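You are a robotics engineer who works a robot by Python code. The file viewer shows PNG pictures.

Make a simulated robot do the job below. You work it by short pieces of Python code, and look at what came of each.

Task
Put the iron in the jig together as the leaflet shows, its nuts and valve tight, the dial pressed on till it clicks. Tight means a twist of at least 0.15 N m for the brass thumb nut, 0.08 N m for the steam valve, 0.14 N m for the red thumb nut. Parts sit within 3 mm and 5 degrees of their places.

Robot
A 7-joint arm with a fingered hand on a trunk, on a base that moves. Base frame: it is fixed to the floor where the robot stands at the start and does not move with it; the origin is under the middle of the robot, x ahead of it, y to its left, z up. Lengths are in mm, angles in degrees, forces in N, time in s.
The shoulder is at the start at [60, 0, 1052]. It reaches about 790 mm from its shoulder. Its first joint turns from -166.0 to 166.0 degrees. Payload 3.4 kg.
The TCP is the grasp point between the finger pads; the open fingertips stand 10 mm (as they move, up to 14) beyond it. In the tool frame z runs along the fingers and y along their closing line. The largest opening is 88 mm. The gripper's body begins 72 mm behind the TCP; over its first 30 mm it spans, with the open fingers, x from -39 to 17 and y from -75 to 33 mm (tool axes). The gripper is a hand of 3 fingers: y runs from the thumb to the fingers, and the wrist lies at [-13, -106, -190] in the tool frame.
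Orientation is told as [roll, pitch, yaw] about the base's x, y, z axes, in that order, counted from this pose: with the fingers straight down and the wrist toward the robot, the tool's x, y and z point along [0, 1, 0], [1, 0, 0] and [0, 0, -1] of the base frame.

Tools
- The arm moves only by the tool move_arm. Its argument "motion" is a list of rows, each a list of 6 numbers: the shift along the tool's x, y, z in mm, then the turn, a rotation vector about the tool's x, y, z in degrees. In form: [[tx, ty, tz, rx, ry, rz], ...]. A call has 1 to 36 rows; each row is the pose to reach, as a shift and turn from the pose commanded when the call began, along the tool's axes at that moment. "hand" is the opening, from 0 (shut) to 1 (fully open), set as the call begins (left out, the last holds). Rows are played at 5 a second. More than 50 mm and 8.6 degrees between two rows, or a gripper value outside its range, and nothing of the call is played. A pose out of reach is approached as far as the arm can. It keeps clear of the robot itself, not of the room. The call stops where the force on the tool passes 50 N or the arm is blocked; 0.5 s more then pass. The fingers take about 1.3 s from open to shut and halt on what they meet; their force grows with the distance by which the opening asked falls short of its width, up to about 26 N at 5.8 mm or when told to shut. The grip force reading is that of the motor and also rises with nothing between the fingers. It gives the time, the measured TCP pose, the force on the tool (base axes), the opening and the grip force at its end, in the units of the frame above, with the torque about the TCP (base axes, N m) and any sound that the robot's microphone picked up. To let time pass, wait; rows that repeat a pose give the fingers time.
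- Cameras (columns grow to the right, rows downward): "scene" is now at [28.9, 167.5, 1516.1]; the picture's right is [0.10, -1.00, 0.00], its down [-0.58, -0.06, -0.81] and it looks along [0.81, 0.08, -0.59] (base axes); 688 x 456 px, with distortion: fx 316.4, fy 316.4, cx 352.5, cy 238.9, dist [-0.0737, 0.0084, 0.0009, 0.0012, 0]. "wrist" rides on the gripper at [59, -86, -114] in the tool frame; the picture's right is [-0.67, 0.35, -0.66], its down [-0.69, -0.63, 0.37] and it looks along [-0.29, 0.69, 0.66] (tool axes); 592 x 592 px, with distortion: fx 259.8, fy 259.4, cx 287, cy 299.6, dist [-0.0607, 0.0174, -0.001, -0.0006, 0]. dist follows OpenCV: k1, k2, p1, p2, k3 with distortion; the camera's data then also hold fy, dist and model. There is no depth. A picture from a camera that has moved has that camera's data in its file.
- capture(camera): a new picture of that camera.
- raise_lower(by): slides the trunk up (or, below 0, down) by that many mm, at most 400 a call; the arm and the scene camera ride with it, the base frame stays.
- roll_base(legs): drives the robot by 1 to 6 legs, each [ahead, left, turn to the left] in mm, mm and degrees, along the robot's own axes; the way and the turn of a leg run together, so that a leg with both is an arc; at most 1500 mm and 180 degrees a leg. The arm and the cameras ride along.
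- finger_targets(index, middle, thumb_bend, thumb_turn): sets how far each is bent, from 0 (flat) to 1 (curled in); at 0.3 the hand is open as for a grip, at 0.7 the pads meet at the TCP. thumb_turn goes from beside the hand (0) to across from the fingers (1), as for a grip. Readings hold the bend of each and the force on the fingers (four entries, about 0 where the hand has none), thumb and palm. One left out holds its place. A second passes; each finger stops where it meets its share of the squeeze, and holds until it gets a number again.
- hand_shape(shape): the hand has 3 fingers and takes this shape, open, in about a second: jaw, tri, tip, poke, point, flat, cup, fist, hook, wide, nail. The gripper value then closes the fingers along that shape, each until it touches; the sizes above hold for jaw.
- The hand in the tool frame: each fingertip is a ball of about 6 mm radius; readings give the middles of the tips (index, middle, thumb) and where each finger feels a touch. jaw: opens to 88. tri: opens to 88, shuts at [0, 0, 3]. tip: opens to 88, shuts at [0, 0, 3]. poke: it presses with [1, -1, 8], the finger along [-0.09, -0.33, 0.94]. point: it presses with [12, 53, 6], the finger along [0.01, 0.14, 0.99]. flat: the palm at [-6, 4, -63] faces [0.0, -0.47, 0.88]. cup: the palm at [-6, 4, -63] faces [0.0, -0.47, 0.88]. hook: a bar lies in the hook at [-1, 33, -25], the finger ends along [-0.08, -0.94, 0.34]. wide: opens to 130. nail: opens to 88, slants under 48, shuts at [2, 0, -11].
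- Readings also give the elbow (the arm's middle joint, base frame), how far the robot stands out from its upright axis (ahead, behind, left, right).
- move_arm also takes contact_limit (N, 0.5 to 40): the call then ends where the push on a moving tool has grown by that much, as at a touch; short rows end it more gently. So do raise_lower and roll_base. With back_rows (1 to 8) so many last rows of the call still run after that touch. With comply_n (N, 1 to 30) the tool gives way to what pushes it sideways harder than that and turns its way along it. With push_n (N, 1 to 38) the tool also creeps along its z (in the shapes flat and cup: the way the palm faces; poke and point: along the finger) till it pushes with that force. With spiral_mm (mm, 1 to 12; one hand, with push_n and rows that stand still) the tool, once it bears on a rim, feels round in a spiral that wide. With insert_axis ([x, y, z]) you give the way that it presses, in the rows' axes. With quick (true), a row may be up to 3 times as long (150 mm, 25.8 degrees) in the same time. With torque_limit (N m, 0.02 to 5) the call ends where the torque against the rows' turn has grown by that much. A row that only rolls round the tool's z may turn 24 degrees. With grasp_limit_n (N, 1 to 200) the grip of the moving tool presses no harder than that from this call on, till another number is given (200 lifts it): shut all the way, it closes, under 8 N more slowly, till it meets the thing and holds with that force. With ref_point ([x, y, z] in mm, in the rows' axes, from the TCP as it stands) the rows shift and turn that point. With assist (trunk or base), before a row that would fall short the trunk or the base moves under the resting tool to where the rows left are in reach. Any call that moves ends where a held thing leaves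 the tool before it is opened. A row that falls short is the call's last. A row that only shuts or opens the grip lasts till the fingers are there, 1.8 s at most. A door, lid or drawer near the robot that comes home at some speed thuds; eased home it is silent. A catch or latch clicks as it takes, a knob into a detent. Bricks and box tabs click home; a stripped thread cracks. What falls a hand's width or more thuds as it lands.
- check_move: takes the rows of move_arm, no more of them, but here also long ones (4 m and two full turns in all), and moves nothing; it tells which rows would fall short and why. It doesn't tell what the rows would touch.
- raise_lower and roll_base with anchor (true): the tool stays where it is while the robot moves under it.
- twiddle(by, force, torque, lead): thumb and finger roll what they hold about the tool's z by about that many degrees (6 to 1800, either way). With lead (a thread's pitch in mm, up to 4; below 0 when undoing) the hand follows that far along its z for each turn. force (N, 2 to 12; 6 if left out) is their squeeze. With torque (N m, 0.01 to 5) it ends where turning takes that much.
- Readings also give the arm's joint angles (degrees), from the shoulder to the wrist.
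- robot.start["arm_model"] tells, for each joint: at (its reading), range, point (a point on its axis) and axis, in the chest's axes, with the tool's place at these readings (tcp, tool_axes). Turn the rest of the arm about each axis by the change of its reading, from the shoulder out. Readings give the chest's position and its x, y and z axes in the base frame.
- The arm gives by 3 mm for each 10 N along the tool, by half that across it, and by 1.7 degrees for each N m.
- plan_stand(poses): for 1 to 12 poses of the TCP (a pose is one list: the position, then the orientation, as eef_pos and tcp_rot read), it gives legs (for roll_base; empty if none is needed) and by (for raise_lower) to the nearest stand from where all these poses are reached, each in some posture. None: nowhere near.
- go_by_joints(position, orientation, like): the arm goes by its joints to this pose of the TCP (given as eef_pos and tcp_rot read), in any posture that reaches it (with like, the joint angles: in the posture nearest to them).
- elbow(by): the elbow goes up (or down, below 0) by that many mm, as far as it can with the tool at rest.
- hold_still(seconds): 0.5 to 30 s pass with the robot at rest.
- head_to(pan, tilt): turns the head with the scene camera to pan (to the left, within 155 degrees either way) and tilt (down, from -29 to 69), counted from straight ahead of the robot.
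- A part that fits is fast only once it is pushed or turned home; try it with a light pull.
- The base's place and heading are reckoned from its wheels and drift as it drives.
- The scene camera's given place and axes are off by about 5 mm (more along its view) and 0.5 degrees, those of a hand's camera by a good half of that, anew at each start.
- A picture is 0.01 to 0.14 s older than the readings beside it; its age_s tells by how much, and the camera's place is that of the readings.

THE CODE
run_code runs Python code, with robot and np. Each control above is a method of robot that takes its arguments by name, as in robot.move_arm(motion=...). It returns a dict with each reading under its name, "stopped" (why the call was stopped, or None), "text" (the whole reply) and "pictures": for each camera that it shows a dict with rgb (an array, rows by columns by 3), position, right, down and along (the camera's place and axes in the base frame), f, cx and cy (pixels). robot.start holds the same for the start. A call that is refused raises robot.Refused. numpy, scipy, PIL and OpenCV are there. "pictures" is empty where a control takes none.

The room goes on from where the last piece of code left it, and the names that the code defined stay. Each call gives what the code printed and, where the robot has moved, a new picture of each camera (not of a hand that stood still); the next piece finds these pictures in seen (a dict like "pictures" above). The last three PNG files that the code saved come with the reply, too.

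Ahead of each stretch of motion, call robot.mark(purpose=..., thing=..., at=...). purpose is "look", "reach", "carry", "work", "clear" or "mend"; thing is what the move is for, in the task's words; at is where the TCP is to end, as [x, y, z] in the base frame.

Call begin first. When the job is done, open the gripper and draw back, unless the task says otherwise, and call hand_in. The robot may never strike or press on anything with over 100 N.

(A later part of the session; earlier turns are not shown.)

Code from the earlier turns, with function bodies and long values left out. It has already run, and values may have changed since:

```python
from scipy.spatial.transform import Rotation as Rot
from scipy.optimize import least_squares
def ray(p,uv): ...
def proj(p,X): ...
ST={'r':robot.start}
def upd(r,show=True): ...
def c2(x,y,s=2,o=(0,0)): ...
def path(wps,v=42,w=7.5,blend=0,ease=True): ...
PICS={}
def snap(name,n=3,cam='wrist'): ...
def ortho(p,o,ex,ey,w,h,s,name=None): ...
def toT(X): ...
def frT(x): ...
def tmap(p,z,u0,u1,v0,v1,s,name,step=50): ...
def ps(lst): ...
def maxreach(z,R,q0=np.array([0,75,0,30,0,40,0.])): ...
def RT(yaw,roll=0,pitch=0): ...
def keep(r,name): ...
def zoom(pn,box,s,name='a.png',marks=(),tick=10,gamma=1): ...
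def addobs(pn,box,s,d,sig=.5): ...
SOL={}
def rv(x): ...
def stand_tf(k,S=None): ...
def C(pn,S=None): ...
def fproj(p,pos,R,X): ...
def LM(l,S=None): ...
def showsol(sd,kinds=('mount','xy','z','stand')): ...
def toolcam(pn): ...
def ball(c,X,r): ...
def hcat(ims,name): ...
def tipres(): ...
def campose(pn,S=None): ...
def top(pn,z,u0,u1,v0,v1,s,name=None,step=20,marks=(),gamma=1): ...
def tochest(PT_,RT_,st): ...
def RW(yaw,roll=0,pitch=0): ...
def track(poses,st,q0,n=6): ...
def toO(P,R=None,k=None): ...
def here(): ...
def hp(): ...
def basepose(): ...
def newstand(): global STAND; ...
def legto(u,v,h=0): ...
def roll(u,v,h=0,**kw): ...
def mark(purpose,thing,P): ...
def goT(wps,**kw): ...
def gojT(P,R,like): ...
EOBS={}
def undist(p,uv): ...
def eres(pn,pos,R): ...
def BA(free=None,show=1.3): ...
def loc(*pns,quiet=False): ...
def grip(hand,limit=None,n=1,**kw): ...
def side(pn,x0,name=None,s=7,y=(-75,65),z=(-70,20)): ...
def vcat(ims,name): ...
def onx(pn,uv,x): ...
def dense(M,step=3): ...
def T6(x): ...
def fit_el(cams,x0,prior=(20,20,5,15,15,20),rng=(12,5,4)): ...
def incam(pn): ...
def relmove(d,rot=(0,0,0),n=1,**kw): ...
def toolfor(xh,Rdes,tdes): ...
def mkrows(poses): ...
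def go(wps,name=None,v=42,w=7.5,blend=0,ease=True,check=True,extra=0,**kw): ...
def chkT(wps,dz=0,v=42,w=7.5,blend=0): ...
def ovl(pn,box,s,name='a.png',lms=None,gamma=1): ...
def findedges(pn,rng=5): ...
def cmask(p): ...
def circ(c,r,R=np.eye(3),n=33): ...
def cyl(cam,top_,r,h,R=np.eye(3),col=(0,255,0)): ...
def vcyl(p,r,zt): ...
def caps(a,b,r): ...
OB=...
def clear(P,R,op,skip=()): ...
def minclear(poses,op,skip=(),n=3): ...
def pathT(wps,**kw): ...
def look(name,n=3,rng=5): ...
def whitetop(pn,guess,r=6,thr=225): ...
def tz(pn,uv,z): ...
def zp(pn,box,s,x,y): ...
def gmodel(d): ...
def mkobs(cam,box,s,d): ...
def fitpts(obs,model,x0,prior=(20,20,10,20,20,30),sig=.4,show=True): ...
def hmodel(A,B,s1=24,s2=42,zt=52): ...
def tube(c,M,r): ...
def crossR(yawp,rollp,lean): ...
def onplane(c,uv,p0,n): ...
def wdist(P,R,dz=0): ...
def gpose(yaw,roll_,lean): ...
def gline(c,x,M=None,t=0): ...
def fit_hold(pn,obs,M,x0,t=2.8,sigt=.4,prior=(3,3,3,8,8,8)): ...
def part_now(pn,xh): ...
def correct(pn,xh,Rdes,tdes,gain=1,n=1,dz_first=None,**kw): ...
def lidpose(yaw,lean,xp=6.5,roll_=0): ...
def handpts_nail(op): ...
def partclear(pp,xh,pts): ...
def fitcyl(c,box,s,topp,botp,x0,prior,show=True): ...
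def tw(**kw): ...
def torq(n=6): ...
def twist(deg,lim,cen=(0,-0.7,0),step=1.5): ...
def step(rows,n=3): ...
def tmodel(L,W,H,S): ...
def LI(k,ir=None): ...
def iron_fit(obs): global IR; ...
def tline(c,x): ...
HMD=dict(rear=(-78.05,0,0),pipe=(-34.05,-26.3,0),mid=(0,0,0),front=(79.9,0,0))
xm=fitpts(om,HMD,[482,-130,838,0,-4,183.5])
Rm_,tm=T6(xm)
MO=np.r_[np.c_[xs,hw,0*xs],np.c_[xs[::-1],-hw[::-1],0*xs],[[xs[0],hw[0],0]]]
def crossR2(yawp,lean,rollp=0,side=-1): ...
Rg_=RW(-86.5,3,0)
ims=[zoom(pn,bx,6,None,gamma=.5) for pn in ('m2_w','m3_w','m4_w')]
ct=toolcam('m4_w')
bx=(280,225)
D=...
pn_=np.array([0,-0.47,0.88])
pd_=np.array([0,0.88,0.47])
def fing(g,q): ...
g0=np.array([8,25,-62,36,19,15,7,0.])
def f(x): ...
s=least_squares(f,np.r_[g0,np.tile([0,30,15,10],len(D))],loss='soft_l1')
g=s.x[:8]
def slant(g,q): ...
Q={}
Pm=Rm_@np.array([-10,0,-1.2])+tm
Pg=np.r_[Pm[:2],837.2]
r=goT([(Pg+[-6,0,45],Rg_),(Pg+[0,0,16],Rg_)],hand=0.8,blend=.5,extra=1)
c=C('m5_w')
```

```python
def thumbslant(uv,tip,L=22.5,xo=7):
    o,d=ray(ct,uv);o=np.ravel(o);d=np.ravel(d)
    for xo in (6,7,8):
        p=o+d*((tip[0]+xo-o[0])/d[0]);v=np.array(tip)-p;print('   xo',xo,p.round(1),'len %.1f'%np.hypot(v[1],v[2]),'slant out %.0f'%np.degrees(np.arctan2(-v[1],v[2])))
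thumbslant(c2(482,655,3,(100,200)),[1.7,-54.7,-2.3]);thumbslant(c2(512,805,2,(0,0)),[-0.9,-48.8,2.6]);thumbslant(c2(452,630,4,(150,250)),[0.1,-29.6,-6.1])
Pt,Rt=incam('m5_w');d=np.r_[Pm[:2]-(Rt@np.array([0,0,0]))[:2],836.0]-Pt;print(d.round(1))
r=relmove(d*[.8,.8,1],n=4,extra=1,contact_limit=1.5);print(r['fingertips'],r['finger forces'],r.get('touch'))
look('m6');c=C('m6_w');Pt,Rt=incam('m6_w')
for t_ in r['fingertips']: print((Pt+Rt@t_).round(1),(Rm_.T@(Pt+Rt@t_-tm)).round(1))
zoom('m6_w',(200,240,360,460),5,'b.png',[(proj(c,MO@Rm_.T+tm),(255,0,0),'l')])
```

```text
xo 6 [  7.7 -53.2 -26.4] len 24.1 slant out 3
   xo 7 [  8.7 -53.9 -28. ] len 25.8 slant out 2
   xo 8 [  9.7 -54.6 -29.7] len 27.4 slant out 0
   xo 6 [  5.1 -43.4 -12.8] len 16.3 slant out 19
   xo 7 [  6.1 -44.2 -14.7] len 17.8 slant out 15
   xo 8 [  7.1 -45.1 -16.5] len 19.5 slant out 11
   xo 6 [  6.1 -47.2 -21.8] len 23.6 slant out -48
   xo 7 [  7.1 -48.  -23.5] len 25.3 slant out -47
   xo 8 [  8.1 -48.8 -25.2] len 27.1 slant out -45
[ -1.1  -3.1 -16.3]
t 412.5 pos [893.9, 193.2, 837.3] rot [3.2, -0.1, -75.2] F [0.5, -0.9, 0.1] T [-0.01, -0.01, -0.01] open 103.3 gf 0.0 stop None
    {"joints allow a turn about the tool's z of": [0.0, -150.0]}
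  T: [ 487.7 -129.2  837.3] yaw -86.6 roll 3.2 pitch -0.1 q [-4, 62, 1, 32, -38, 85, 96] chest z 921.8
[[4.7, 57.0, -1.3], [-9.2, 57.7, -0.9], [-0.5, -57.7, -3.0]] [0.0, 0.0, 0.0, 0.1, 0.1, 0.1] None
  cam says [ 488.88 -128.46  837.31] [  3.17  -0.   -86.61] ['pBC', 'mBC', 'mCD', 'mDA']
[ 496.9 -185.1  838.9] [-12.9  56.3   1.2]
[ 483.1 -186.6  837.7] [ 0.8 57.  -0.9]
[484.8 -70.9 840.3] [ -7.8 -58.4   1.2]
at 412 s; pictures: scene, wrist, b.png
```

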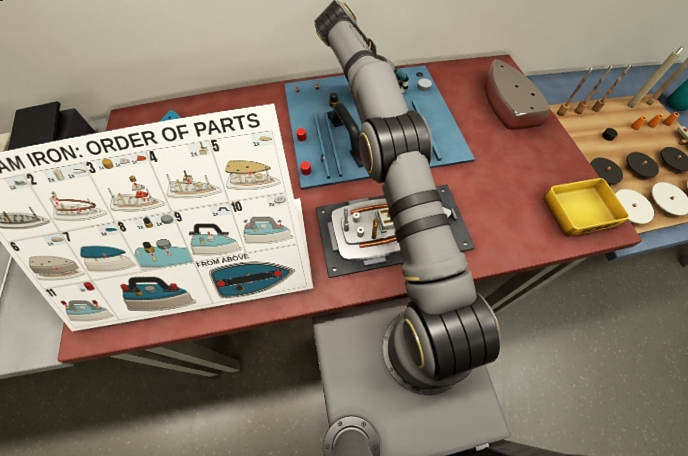

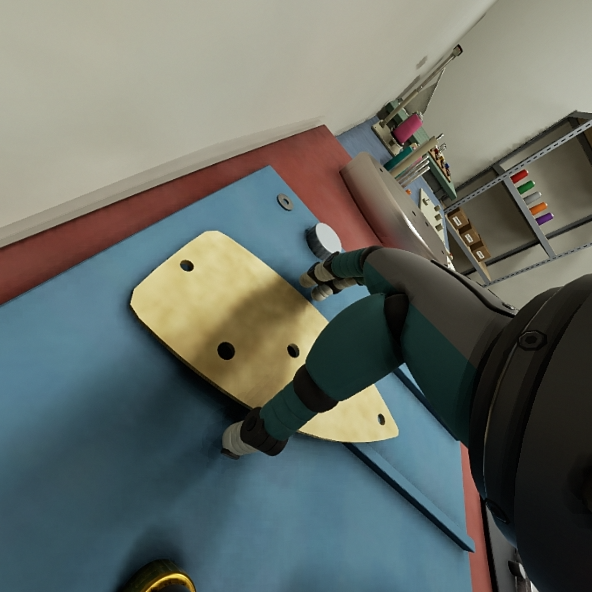

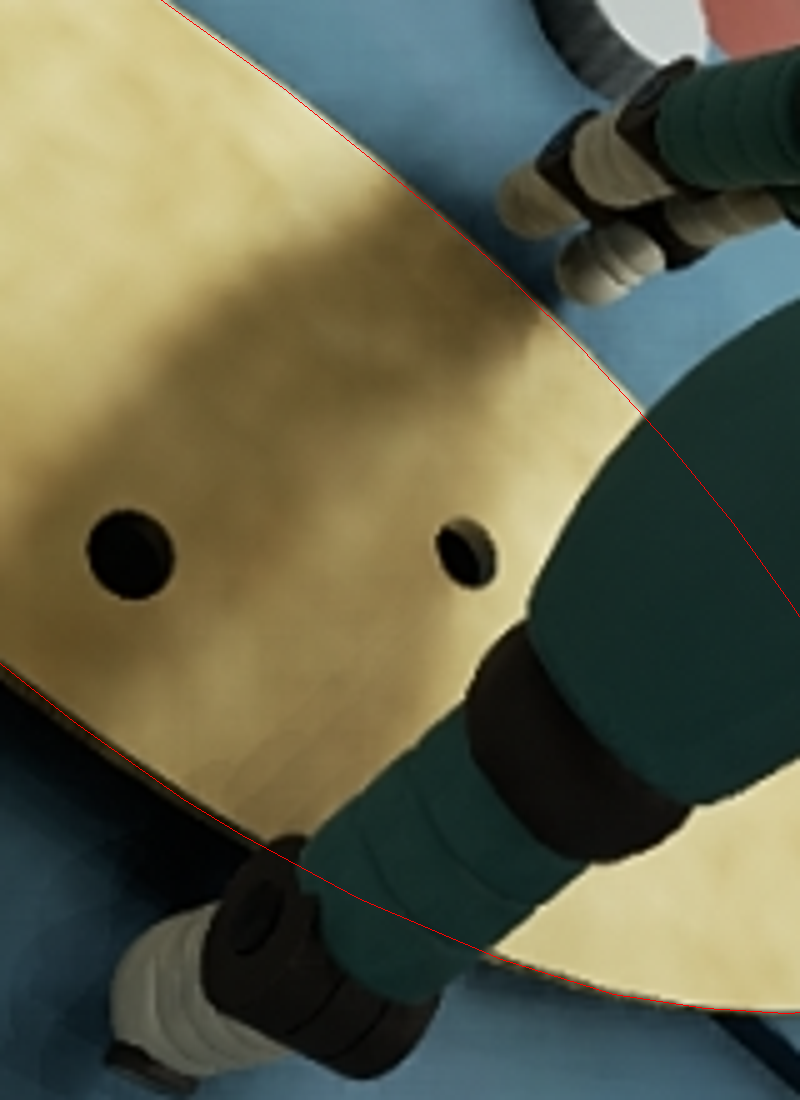

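```python
import inspect
print({k:v for k,v in OB.items()})
snap('m0',3);snap('m0',3,'scene')
zoom('m0_w',[0,0,592,592],2,'a.png');zoom('m0_s',[0,0,688,456],2,'b.png')
```

```text
{'rs': ('c', array([123.59,  25.44]), 3, 915.8), 'rs2': ('c', array([123.59,  25.44]), 5, 872.5), 'fs': ('c', array([ 127.79, -132.49]), 3, 915.8), 'fs2': ('c', array([ 127.79, -132.49]), 5, 872.5), 'pipe': ('c', array([ 98.48, -19.21]), 4, 907.6), 'ls': ('c', array([126.56, -93.61]), 11.6, 869), 'dial': ('c', array([ 499.77, -250.72]), 16, 841), 'valve': ('c', array([479. , -15.3]), 11, 858), 'red1': ('c', array([290.,  80.]), 10, 852), 'red2': ('c', array([390.,  78.]), 11, 852), 'handle': ('s', array([329.29, -30.9 , 884.72]), array([401.98, -14.07, 884.72]), 11.5), 'h2': ('s', array([311.75, -34.96, 832.72]), array([329.29, -30.9 , 884.72]), 11.5), 'h3': ('s', array([401.98, -14.07, 884.72]), array([419.51, -10.01, 832.72]), 11.5), 'slA': ('c', array([107.41,   1.26]), 6, 866.5), 'slB': ('c', array([139.42,   1.38]), 6, 866.5), 'peg1': ('c', array([551. ,  17.3]), 5, 843), 'peg2': ('c', array([551.,  66.]), 5, 843), 'mica': ('s', array([ 402., -135.,  843.]), array([ 559., -126.,  833.]), 3), 'shaft': ('c', array([125.49, -52.56]), 3, 902.5)}
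at 412 s; pictures: a.png, b.png
```

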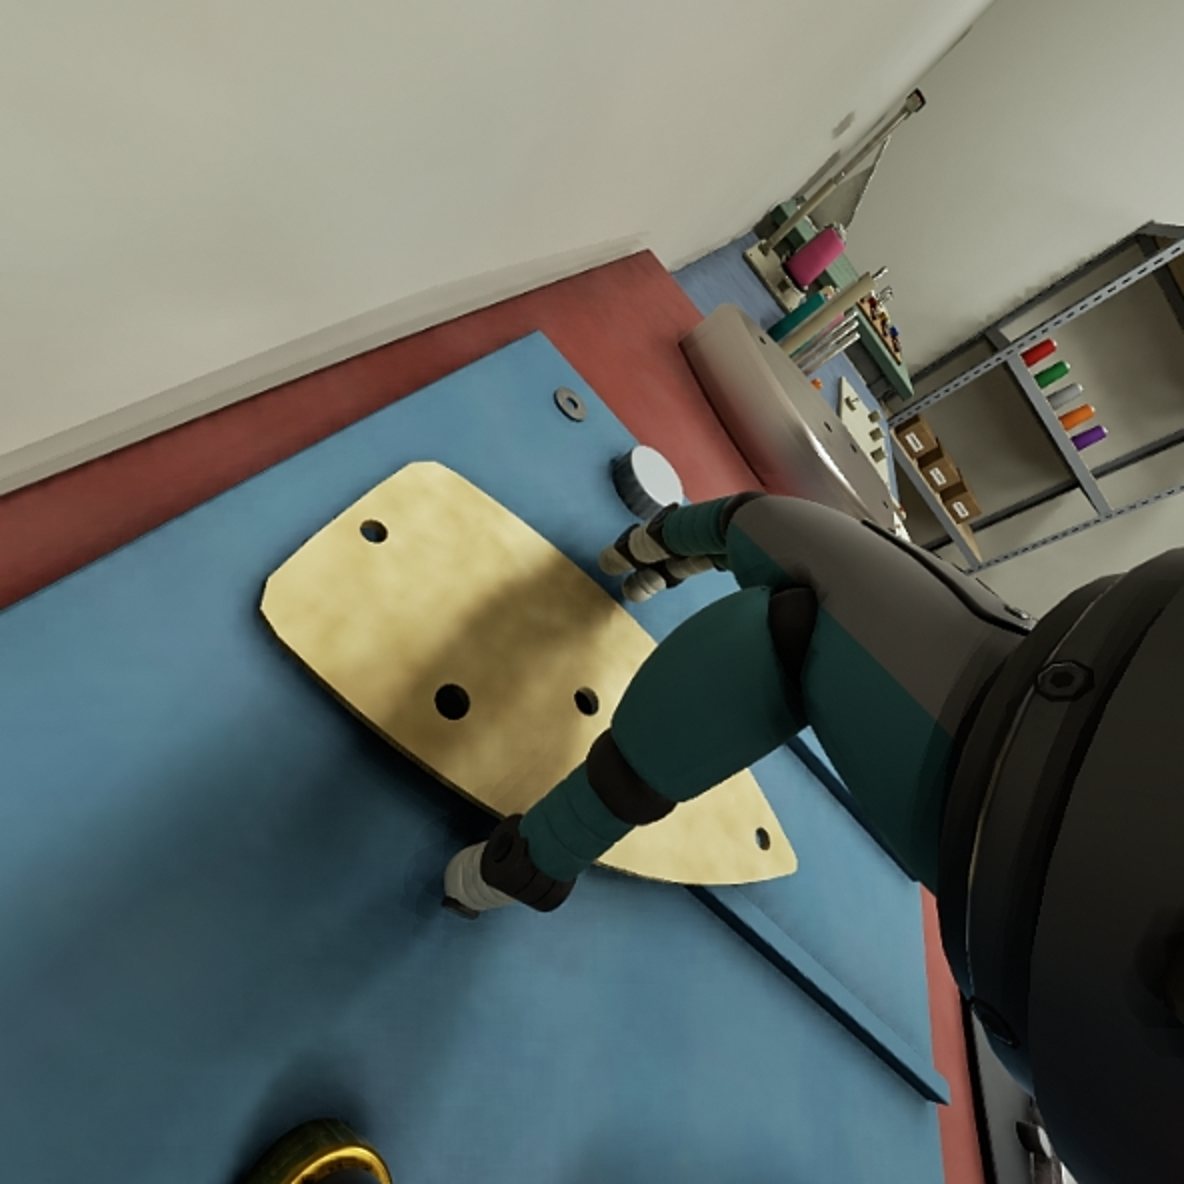

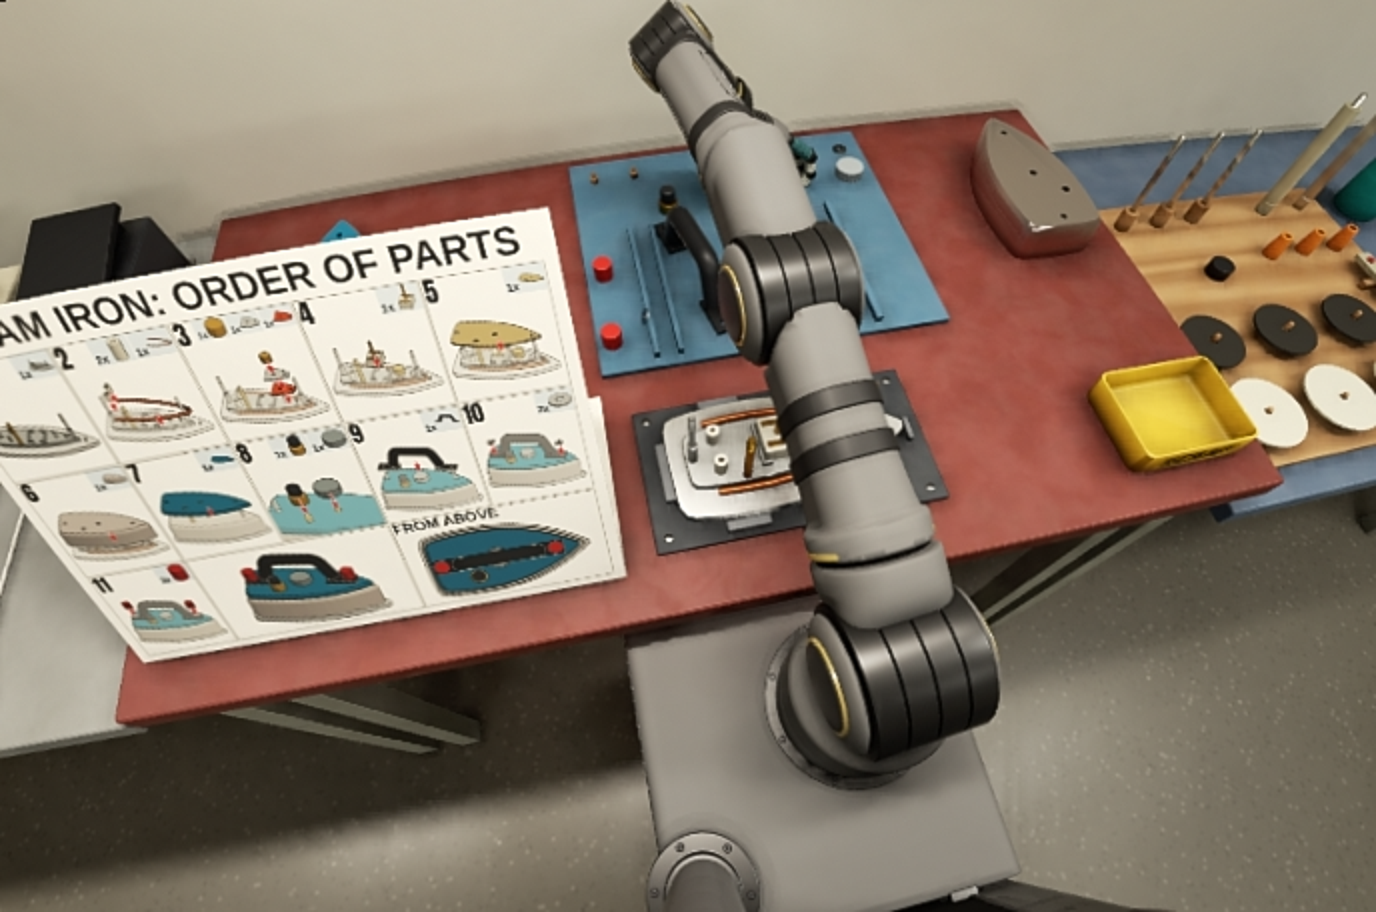

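```python
r=grip(0,6,n=4);print(r.get('touch'));hp()
snap('m1',3);zoom('m1_w',[100,200,420,500],4,'a.png')
print(r['text'])
```

```text
t 414.7 pos [893.8, 193.1, 839.4] rot [3.3, -0.1, -75.2] F [0.4, -2.2, 4.0] T [0.05, -0.02, 0.01] open 83.4 gf 6.2 stop None
    {'mean force': [0.14, -0.75, 1.67], 'touch': [[6.3, 39.2, 2.5], [-9.4, 39.0, 3.2], [0.1, -46.5, 0.5]], "joints allow a turn about the tool's z of": [0.0, -150.0]}
  tips [[5.9, 44.7, 4.6], [-8.7, 43.4, 2.9], [-0.3, -50.6, 1.5]] ff [3.8, 5.5, 0.0, 0.1, 7.6, 0.0]
[[6.3, 39.2, 2.5], [-9.4, 39.0, 3.2], [0.1, -46.5, 0.5]]
  T: [ 487.5 -129.2  839.4] yaw -86.6 roll 3.3 pitch -0.1 q [-4, 62, 1, 32, -38, 85, 96] chest z 921.8
time: 414.7
eef_pos: [893.8, 193.1, 839.4]
tcp_rot: [3.3, -0.1, -75.2]
contact_force: [0.4, -2.2, 4.0]
mean force: [0.14, -0.75, 1.67]
ft_torque: [0.05, -0.02, 0.01]
opening: 83.4
grasp_force: 6.2
shape: wide
bend: [0.33, 0.37, 0.3, 0.97]
finger forces: [3.8, 5.5, 0.0, 0.1, 7.6, 0.0]
fingertips: [[5.9, 44.7, 4.6], [-8.7, 43.4, 2.9], [-0.3, -50.6, 1.5]]
touch: [[6.3, 39.2, 2.5], [-9.4, 39.0, 3.2], [0.1, -46.5, 0.5]]
joint angles: [-4.3, 61.7, 1.4, 32.4, -38.5, 85.2, 95.8]
elbow: [547.5, 201.5, 1015.9]
joints allow a turn about the tool's z of: [0.0, -150.0]
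trunk travel left (down, up): [-395.0, 195.0]
robot x, y, heading: [251.8, 121.3, 11.6]
stands out: [708.0, 279.0, 263.0, 276.0]
chest position: [249.9, 122.0, 921.8]
chest axes: [[0.9802, 0.198, 0.0002], [-0.198, 0.9802, -0.0004], [-0.0002, 0.0004, 1.0]]
head pan, tilt: [-11.9, 62.1]
at 415 s; pictures: scene, wrist, a.png
```

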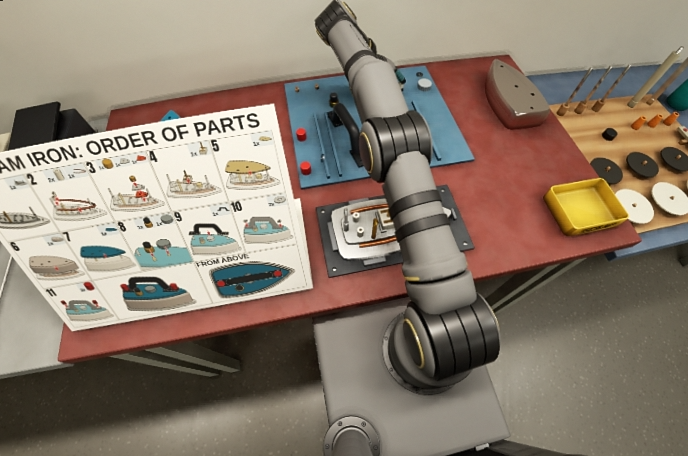

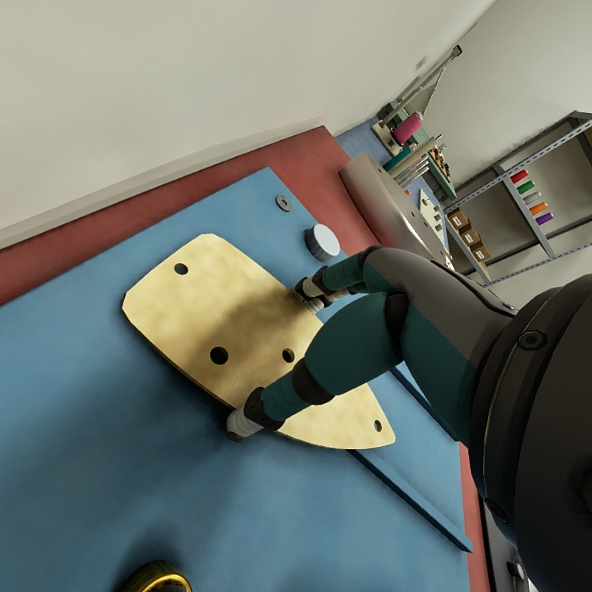

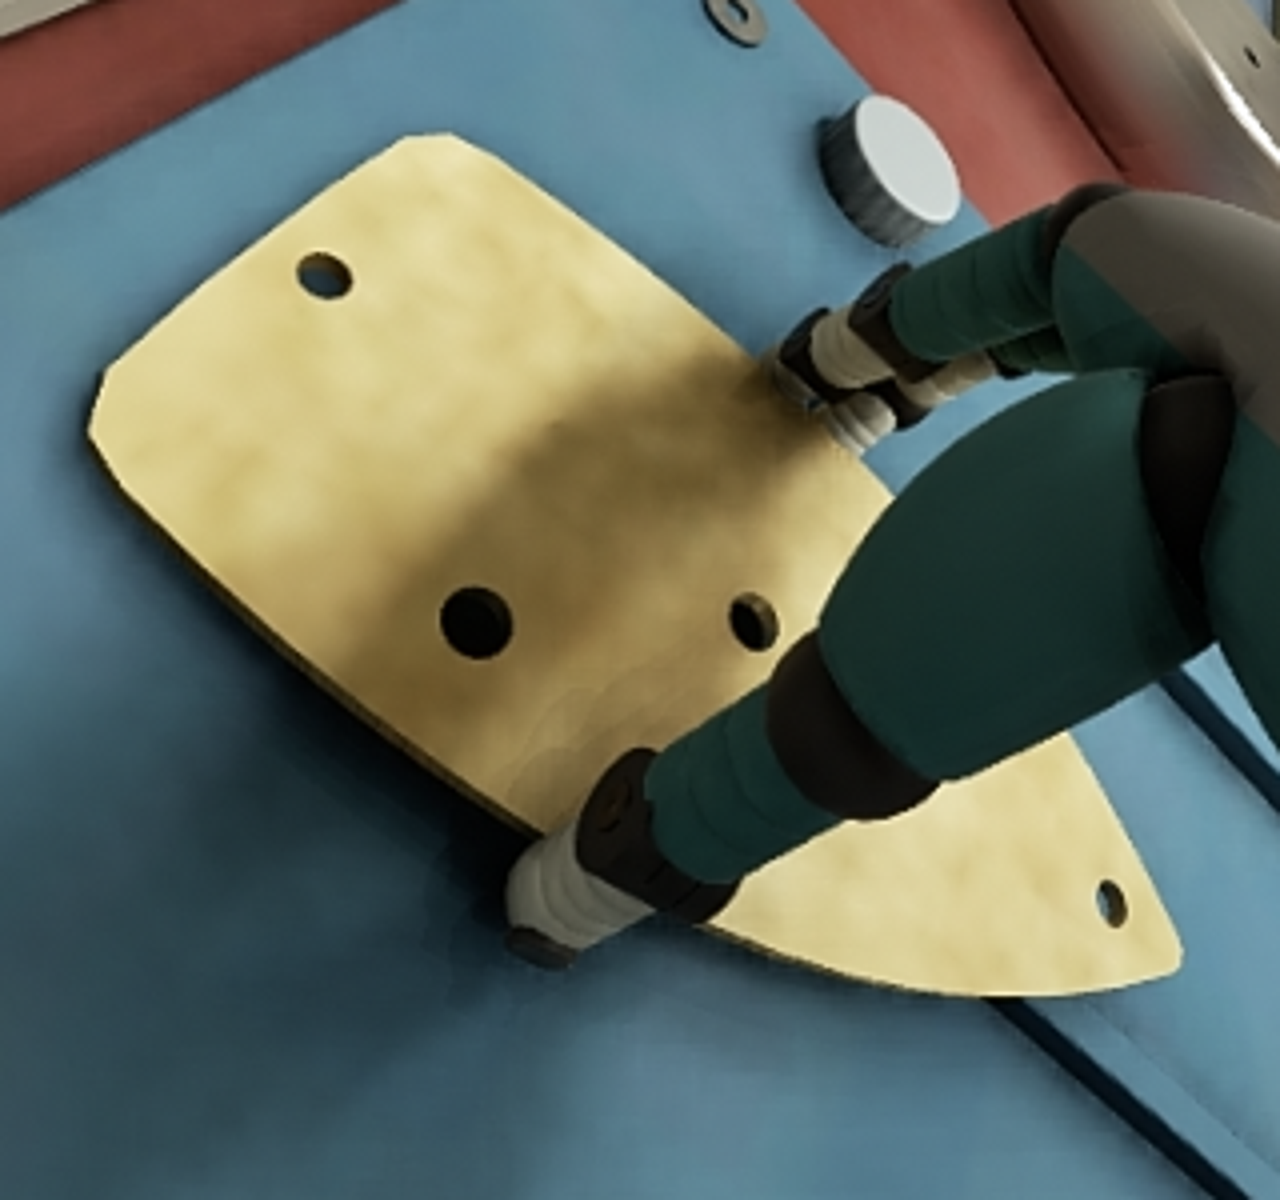

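```python
mark('carry','mica shield',[125.7,-45,880])
r=relmove([0,0,24],n=6);print(r['fingertips'],r['finger forces'],r.get('touch'))
snap('m2',3);zoom('m2_w',[100,200,420,500],4,'a.png')
```

```text
t 416.2 pos [896.3, 192.3, 851.4] rot [3.2, 0.0, -75.2] F [-0.5, 0.1, -0.3] T [0.02, 0.02, -0.03] open 71.4 gf 6.2 stop stopped in row 6: the held thing left the tool; the commanded pose is now the measured one
    {"joints allow a turn about the tool's z of": [0.0, -140.0], 'stopped in row 6': 'the held thing left the tool; the commanded pose is now the measured one'}
  T: [ 489.8 -130.5  851.4] yaw -86.6 roll 3.2 pitch 0.0 q [-4, 63, 1, 27, -38, 88, 94] chest z 921.8
[[5.6, 38.0, 5.0], [-9.3, 33.3, 3.2], [0.8, -36.0, 4.8]] [0.0, 0.1, 0.0, 0.0, 0.1, 0.0] None
at 417 s; pictures: scene, wrist, a.png
```

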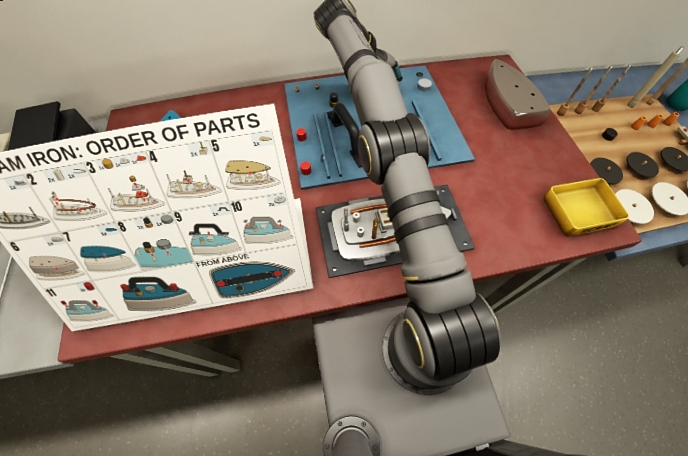

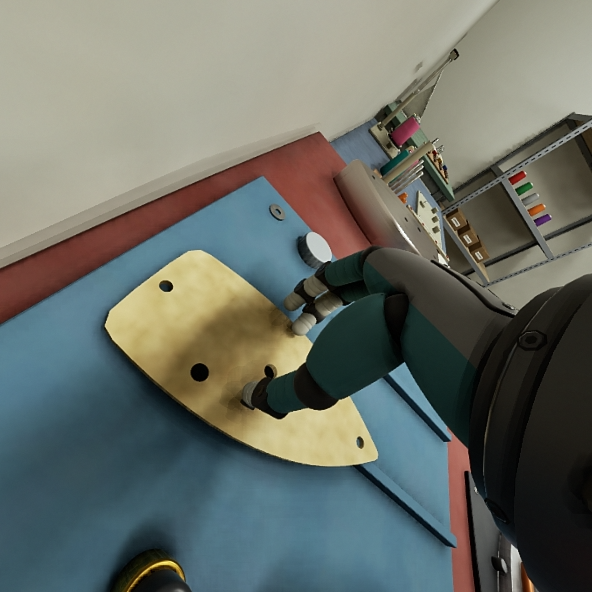

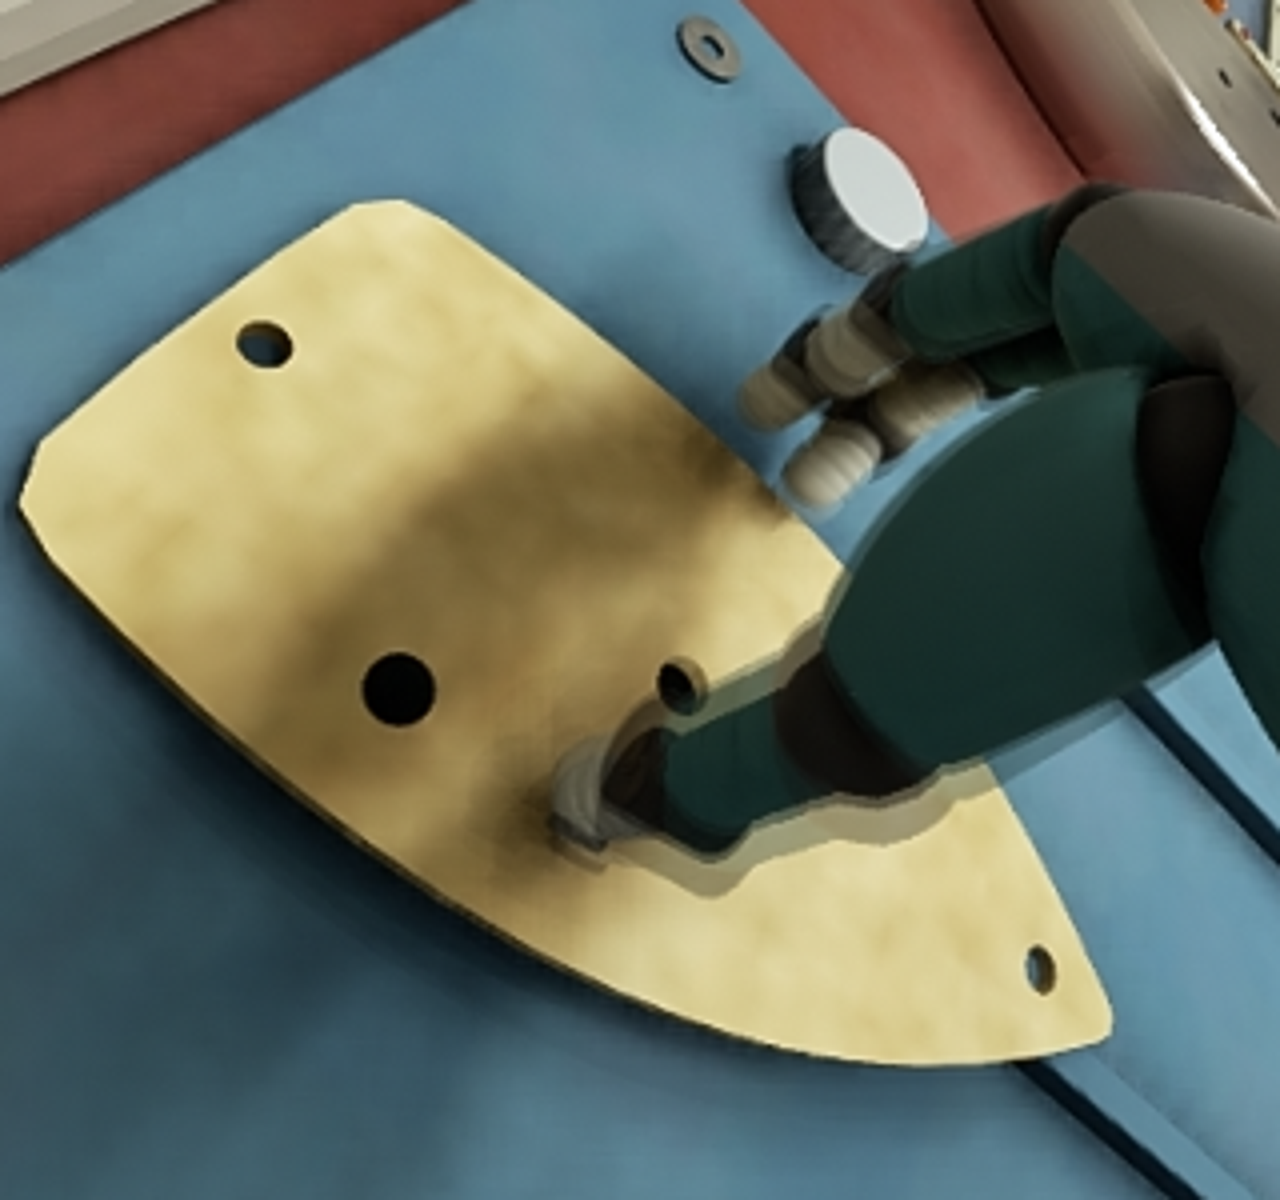

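```python
for k in ['m0_w','m1_w','m1_s']:
    EOBS.pop(k,None);SOL.pop(('noise',k),None)
PICS['ma0_w']=PICS.pop('m0_w');PICS['ma0_s']=PICS.pop('m0_s');PICS['ma1_w']=PICS.pop('m1_w');PICS['ma2_w']=PICS.pop('m2_w')
P,R=look('ma3')
Rm_,tm=T6(xm)
c=C('ma3_w')
H=np.array([HMD[k] for k in HMD],float)
zoom('ma3_w',[90,230,400,480],4,'a.png',[(proj(c,np.vstack([MO,MO[:1]])@Rm_.T+tm),(255,0,0),'l'),(proj(c,H@Rm_.T+tm),(0,255,0))])
print(ST['r']['fingertips'],len(MO))
```

```text
cam says [ 490.01 -128.76  850.96] [  3.12   0.08 -86.59] ['pBC', 'mBC', 'mCD', 'mDA']
[[5.6, 38.0, 5.0], [-9.3, 33.3, 3.2], [0.8, -36.0, 4.8]] 33
at 419 s; pictures: a.png
```

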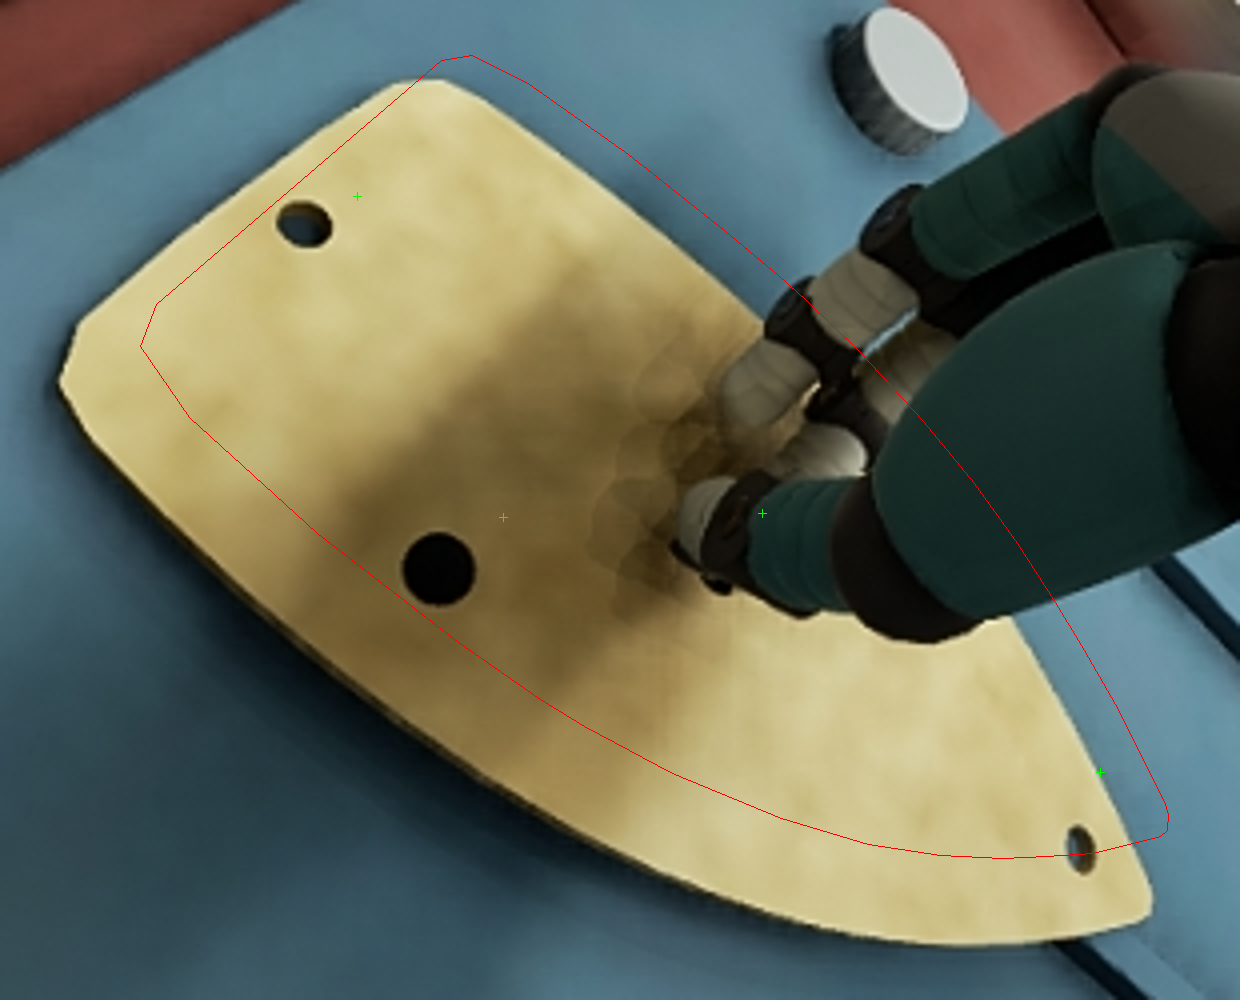

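```python
def polyd(p,poly):
    a=poly[:,:2];b=np.roll(a,-1,0);ab=b-a;t=np.clip(((p[:2]-a)*ab).sum(1)/(ab*ab).sum(1),0,1);q=a+t[:,None]*ab;d=np.linalg.norm(p[:2]-q,axis=1);i=d.argmin()
    return d[i]*np.sign(ab[i,0]*(p[1]-a[i,1])-ab[i,1]*(p[0]-a[i,0])),q[i]
def fitplate(c,box,s,holes,edge,x0,poly,prior=(20,20,10,10,10,20),HM=None,extra=None):
    HM=HM or HMD;obs=mkobs(c,box,s,holes);E=[np.array(c2(a,b,s,box)) for a,b in edge];x0=np.array(x0,float)
    def f(x):
        R_,t_=T6(x);e=[(proj(c,R_@np.array(HM[k],float)+t_)[0]-uv)/.35 for _,k,uv in obs]
        for uv in E:
            X=onplane(c,uv,t_,R_[:,2]);d,q=polyd(R_.T@(X-t_),poly);e.append([np.sign(d)*np.linalg.norm(proj(c,R_@np.r_[q,0]+t_)[0]-uv)/.7])
        if extra: e.append(extra(R_,t_))
        return np.r_[np.concatenate(e),(x-x0)/np.array(prior)]
    s_=least_squares(f,x0,loss='soft_l1');print('plate',s_.x.round(2),'res',s_.fun[:-6].round(1),'sd',np.sqrt(np.diag(np.linalg.inv(s_.jac.T@s_.jac))).round(2));return s_.x
box=[90,230,400,480]
xm2=fitplate(c,box,4,{'rear':(304,224),'pipe':(439,569),'front':(1081,849)},[(200,230),(300,152),(420,80),(550,155),(680,255),(70,350),(130,480),(400,715),(700,875),(950,940),(1150,900),(1090,745),(1030,640)],np.array(xm)+[0,13,0,0,0,0],MO)
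Rm_,tm=T6(xm2)
zoom('ma3_w',box,4,'a.png',[(proj(c,np.vstack([MO,MO[:1]])@Rm_.T+tm),(255,0,0),'l'),(proj(c,H@Rm_.T+tm),(0,255,0))])
print(MO.round(1).tolist())
```

```text
code193:2: RuntimeWarning: invalid value encountered in divide
  a=poly[:,:2];b=np.roll(a,-1,0);ab=b-a;t=np.clip(((p[:2]-a)*ab).sum(1)/(ab*ab).sum(1),0,1);q=a+t[:,None]*ab;d=np.linalg.norm(p[:2]-q,axis=1);i=d.argmin()
Traceback (most recent call last):
  File "code193", line 14, in <module>
    xm2=fitplate(c,box,4,{'rear':(304,224),'pipe':(439,569),'front':(1081,849)},[(200,230),(300,152),(420,80),(550,155),(680,255),(70,350),(130,480),(400,715),(700,875),(950,940),(1150,900),(1090,745),(1030,640)],np.array(xm)+[0,13,0,0,0,0],MO)
  File "code193", line 12, in fitplate
    s_=least_squares(f,x0,loss='soft_l1');print('plate',s_.x.round(2),'res',s_.fun[:-6].round(1),'sd',np.sqrt(np.diag(np.linalg.inv(s_.jac.T@s_.jac))).round(2));return s_.x
ValueError: Residuals are not finite in the initial point.
at 419 s; pictures: none, as the robot has not moved
```

```python
def polyd(p,poly):
    a=poly[:,:2];b=np.roll(a,-1,0);ab=b-a;t=np.clip(((p[:2]-a)*ab).sum(1)/((ab*ab).sum(1)+1e-9),0,1);q=a+t[:,None]*ab;d=np.linalg.norm(p[:2]-q,axis=1)+1e3*((ab*ab).sum(1)<1e-6);i=d.argmin()
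    return d[i]*np.sign(ab[i,0]*(p[1]-a[i,1])-ab[i,1]*(p[0]-a[i,0])),q[i]
xm2=fitplate(c,box,4,{'rear':(304,224),'pipe':(439,569),'front':(1081,849)},[(200,230),(300,152),(420,80),(550,155),(680,255),(70,350),(130,480),(400,715),(700,875),(950,940),(1150,900),(1090,745),(1030,640)],np.array(xm)+[0,13,0,0,0,0],MO)
Rm_,tm=T6(xm2)
zoom('ma3_w',box,4,'a.png',[(proj(c,np.vstack([MO,MO[:1]])@Rm_.T+tm),(255,0,0),'l'),(proj(c,H@Rm_.T+tm),(0,255,0))])
print(MO.round(1).tolist())
```

```text
plate [ 482.2  -117.6   839.29   -0.69   -4.46  181.45] res [-0.9 -0.1  0.7 -1.4  0.  -1.2  2.5  2.9  0.5 -1.5 -1.1 -0.6 -0.4 -0.1 -3.4 -0.5 -1.2  2.1  2. ] sd [0.17 0.24 0.35 0.83 0.29 0.21]
[[-85.0, 31.0, -0.0], [-82.5, 36.5, -0.0], [-72.5, 39.9, -0.0], [-52.0, 42.3, -0.0], [-30.0, 43.4, -0.0], [-17.0, 43.5, -0.0], [-10.0, 43.1, -0.0], [4.0, 41.7, 0.0], [22.0, 38.5, 0.0], [37.0, 34.6, 0.0], [50.0, 29.7, 0.0], [62.0, 24.3, 0.0], [71.0, 19.5, 0.0], [81.0, 14.0, 0.0], [96.7, 3.3, 0.0], [98.2, 1.5, 0.0], [98.2, -1.5, -0.0], [96.7, -3.3, -0.0], [81.0, -14.0, -0.0], [71.0, -19.5, -0.0], [62.0, -24.3, -0.0], [50.0, -29.7, -0.0], [37.0, -34.6, -0.0], [22.0, -38.5, 0.0], [4.0, -41.7, 0.0], [-10.0, -43.1, 0.0], [-17.0, -43.5, 0.0], [-30.0, -43.4, 0.0], [-52.0, -42.3, 0.0], [-72.5, -39.9, 0.0], [-82.5, -36.5, 0.0], [-85.0, -31.0, 0.0], [-85.0, 31.0, 0.0]]
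at 419 s; pictures: a.png
```

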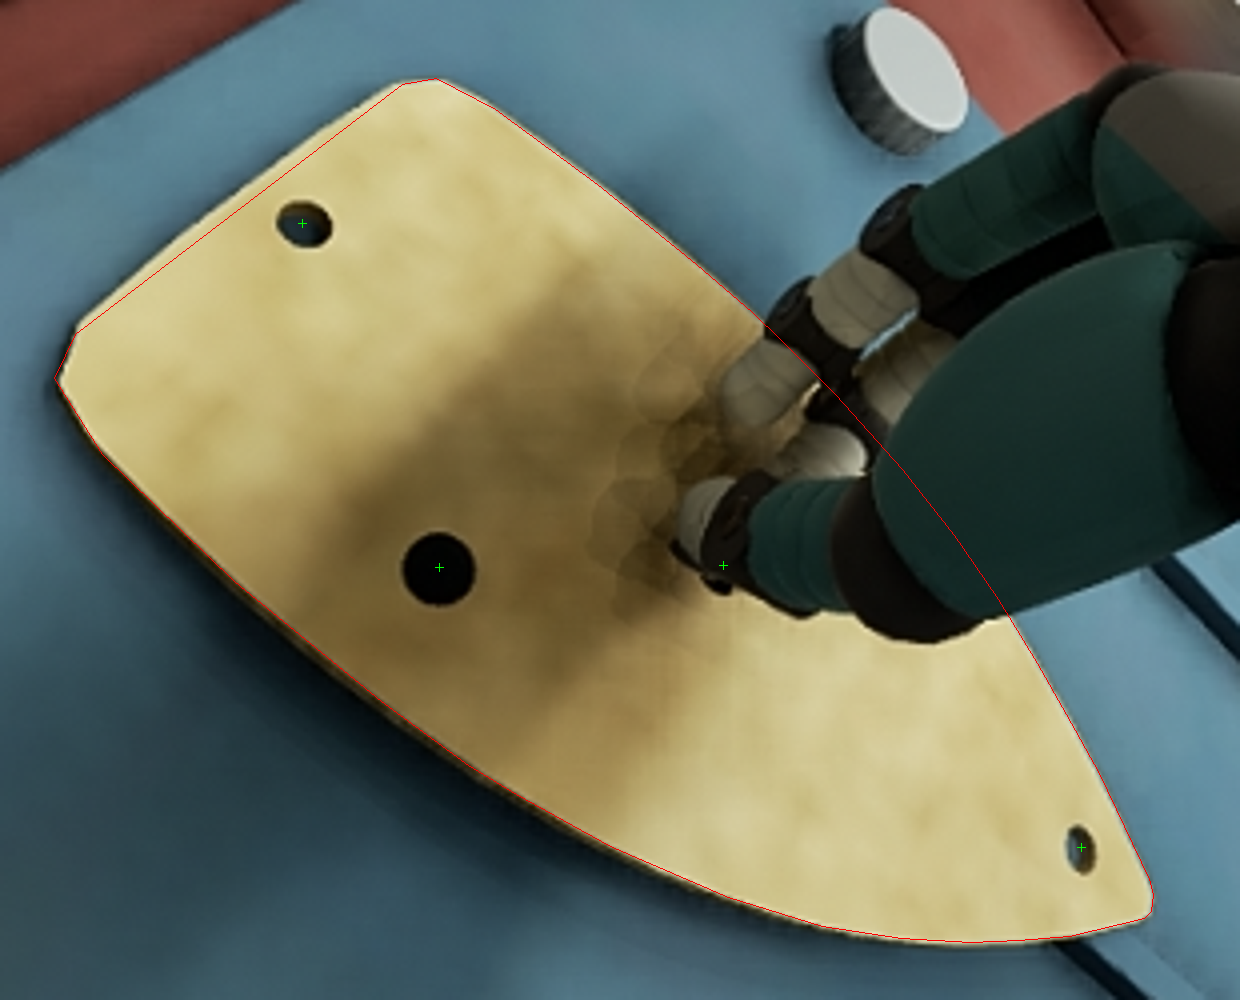

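```python
xm=xm2;Rm_,tm=T6(xm)
Gm=tm+Rm_@[-9,0,-1.2]
Rg=RW(-83.7,4.0,0);Pg=Gm-Rg@[-4,10.5,2.3];print(Gm,Pg,wdist(Pg,Rg),wdist(Pg+[0,0,25],Rg))
Ph=Pg+[0,0,26]
print(chkT([(Ph,Rg)]))
mark('mend','mica shield',Pg)
r=goT([(here()[0]+[0,0,8],here()[1]),(Ph,Rg)],hand=0.6,grasp_limit_n=200)
r=upd(robot.hand_shape(shape='cup'));print(r['fingertips'],r['bend'])
r=grip(0.45,n=2)
```

```text
[ 491.08 -117.36  837.4 ] [ 493.74 -106.5   839.97] 566.5224584707931 571.7628907872453
every row is in reach
t 419.9 pos [893.7, 219.3, 864.2] rot [3.8, 0.1, -72.5] F [-0.3, -0.3, 0.9] T [0.0, -0.02, 0.0] open 80.1 gf 0.0 stop None
    {"joints allow a turn about the tool's z of": [0.0, -140.0]}
  T: [ 492.6 -103.5  864.2] yaw -83.9 roll 3.8 pitch 0.1 q [-7, 65, 2, 22, -38, 90, 91] chest z 921.8
t 420.8 pos [893.7, 219.4, 864.1] rot [3.8, 0.1, -72.5] F [-0.2, 0.7, 0.3] T [-0.03, 0.01, 0.0] open 56.7 gf 0.0 stop None
[[14.8, 81.2, -20.9], [-8.7, 90.9, -18.8], [47.8, 30.2, -26.6]] [0.0, 0.0, 0.73, 0.36]
t 422.0 pos [893.7, 219.4, 864.1] rot [3.8, 0.1, -72.5] F [0.8, 0.5, -0.4] T [0.01, -0.02, 0.0] open 27.0 gf 0.1 stop None
    {'mean force': [0.02, -0.01, 0.12], "joints allow a turn about the tool's z of": [0.0, -140.0]}
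  tips [[13.1, 70.3, -10.4], [-8.0, 77.8, -5.0], [45.8, 34.4, -28.9]] ff [0.1, 0.1, 0.0, 0.1, 0.0, 0.0]
at 422 s; pictures: scene, wrist
```

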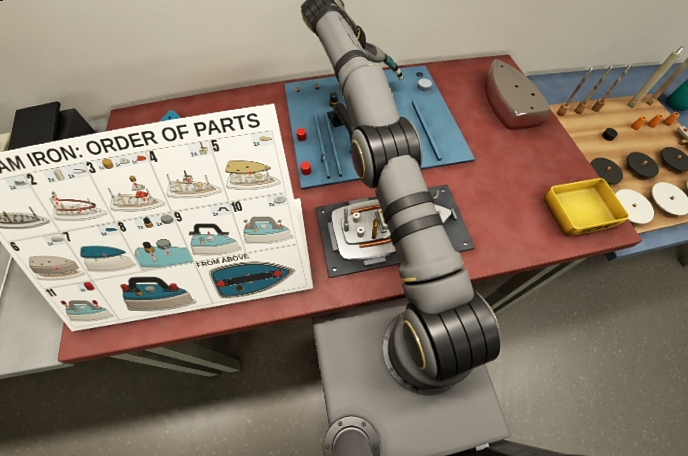

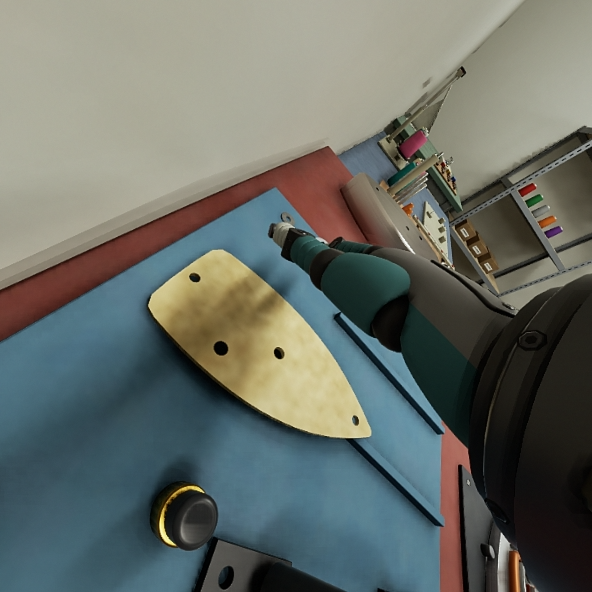

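```python
r=grip(0.17,n=2);print(r['bend'])
snap('ma4',1);print(ST['r']['fingertips']);zoom('ma4_w',[200,170,420,340],5,'a.png')
```

```text
t 423.4 pos [893.7, 219.4, 864.1] rot [3.8, 0.1, -72.5] F [-0.4, -0.2, 0.2] T [0.0, 0.03, 0.02] open 9.4 gf 0.0 stop None
    {'mean force': [0.1, 0.1, -0.09], "joints allow a turn about the tool's z of": [0.0, -140.0]}
  tips [[11.8, 56.6, -2.5], [-8.4, 61.9, 2.2], [45.8, 34.4, -28.9]] ff [0.1, 0.1, 0.0, 0.0, 0.0, 0.1]
[0.27, 0.21, 0.76, 0.25]
[[11.8, 56.6, -2.5], [-8.4, 61.9, 2.2], [45.8, 34.4, -28.9]]
at 423 s; pictures: scene, wrist, a.png
```

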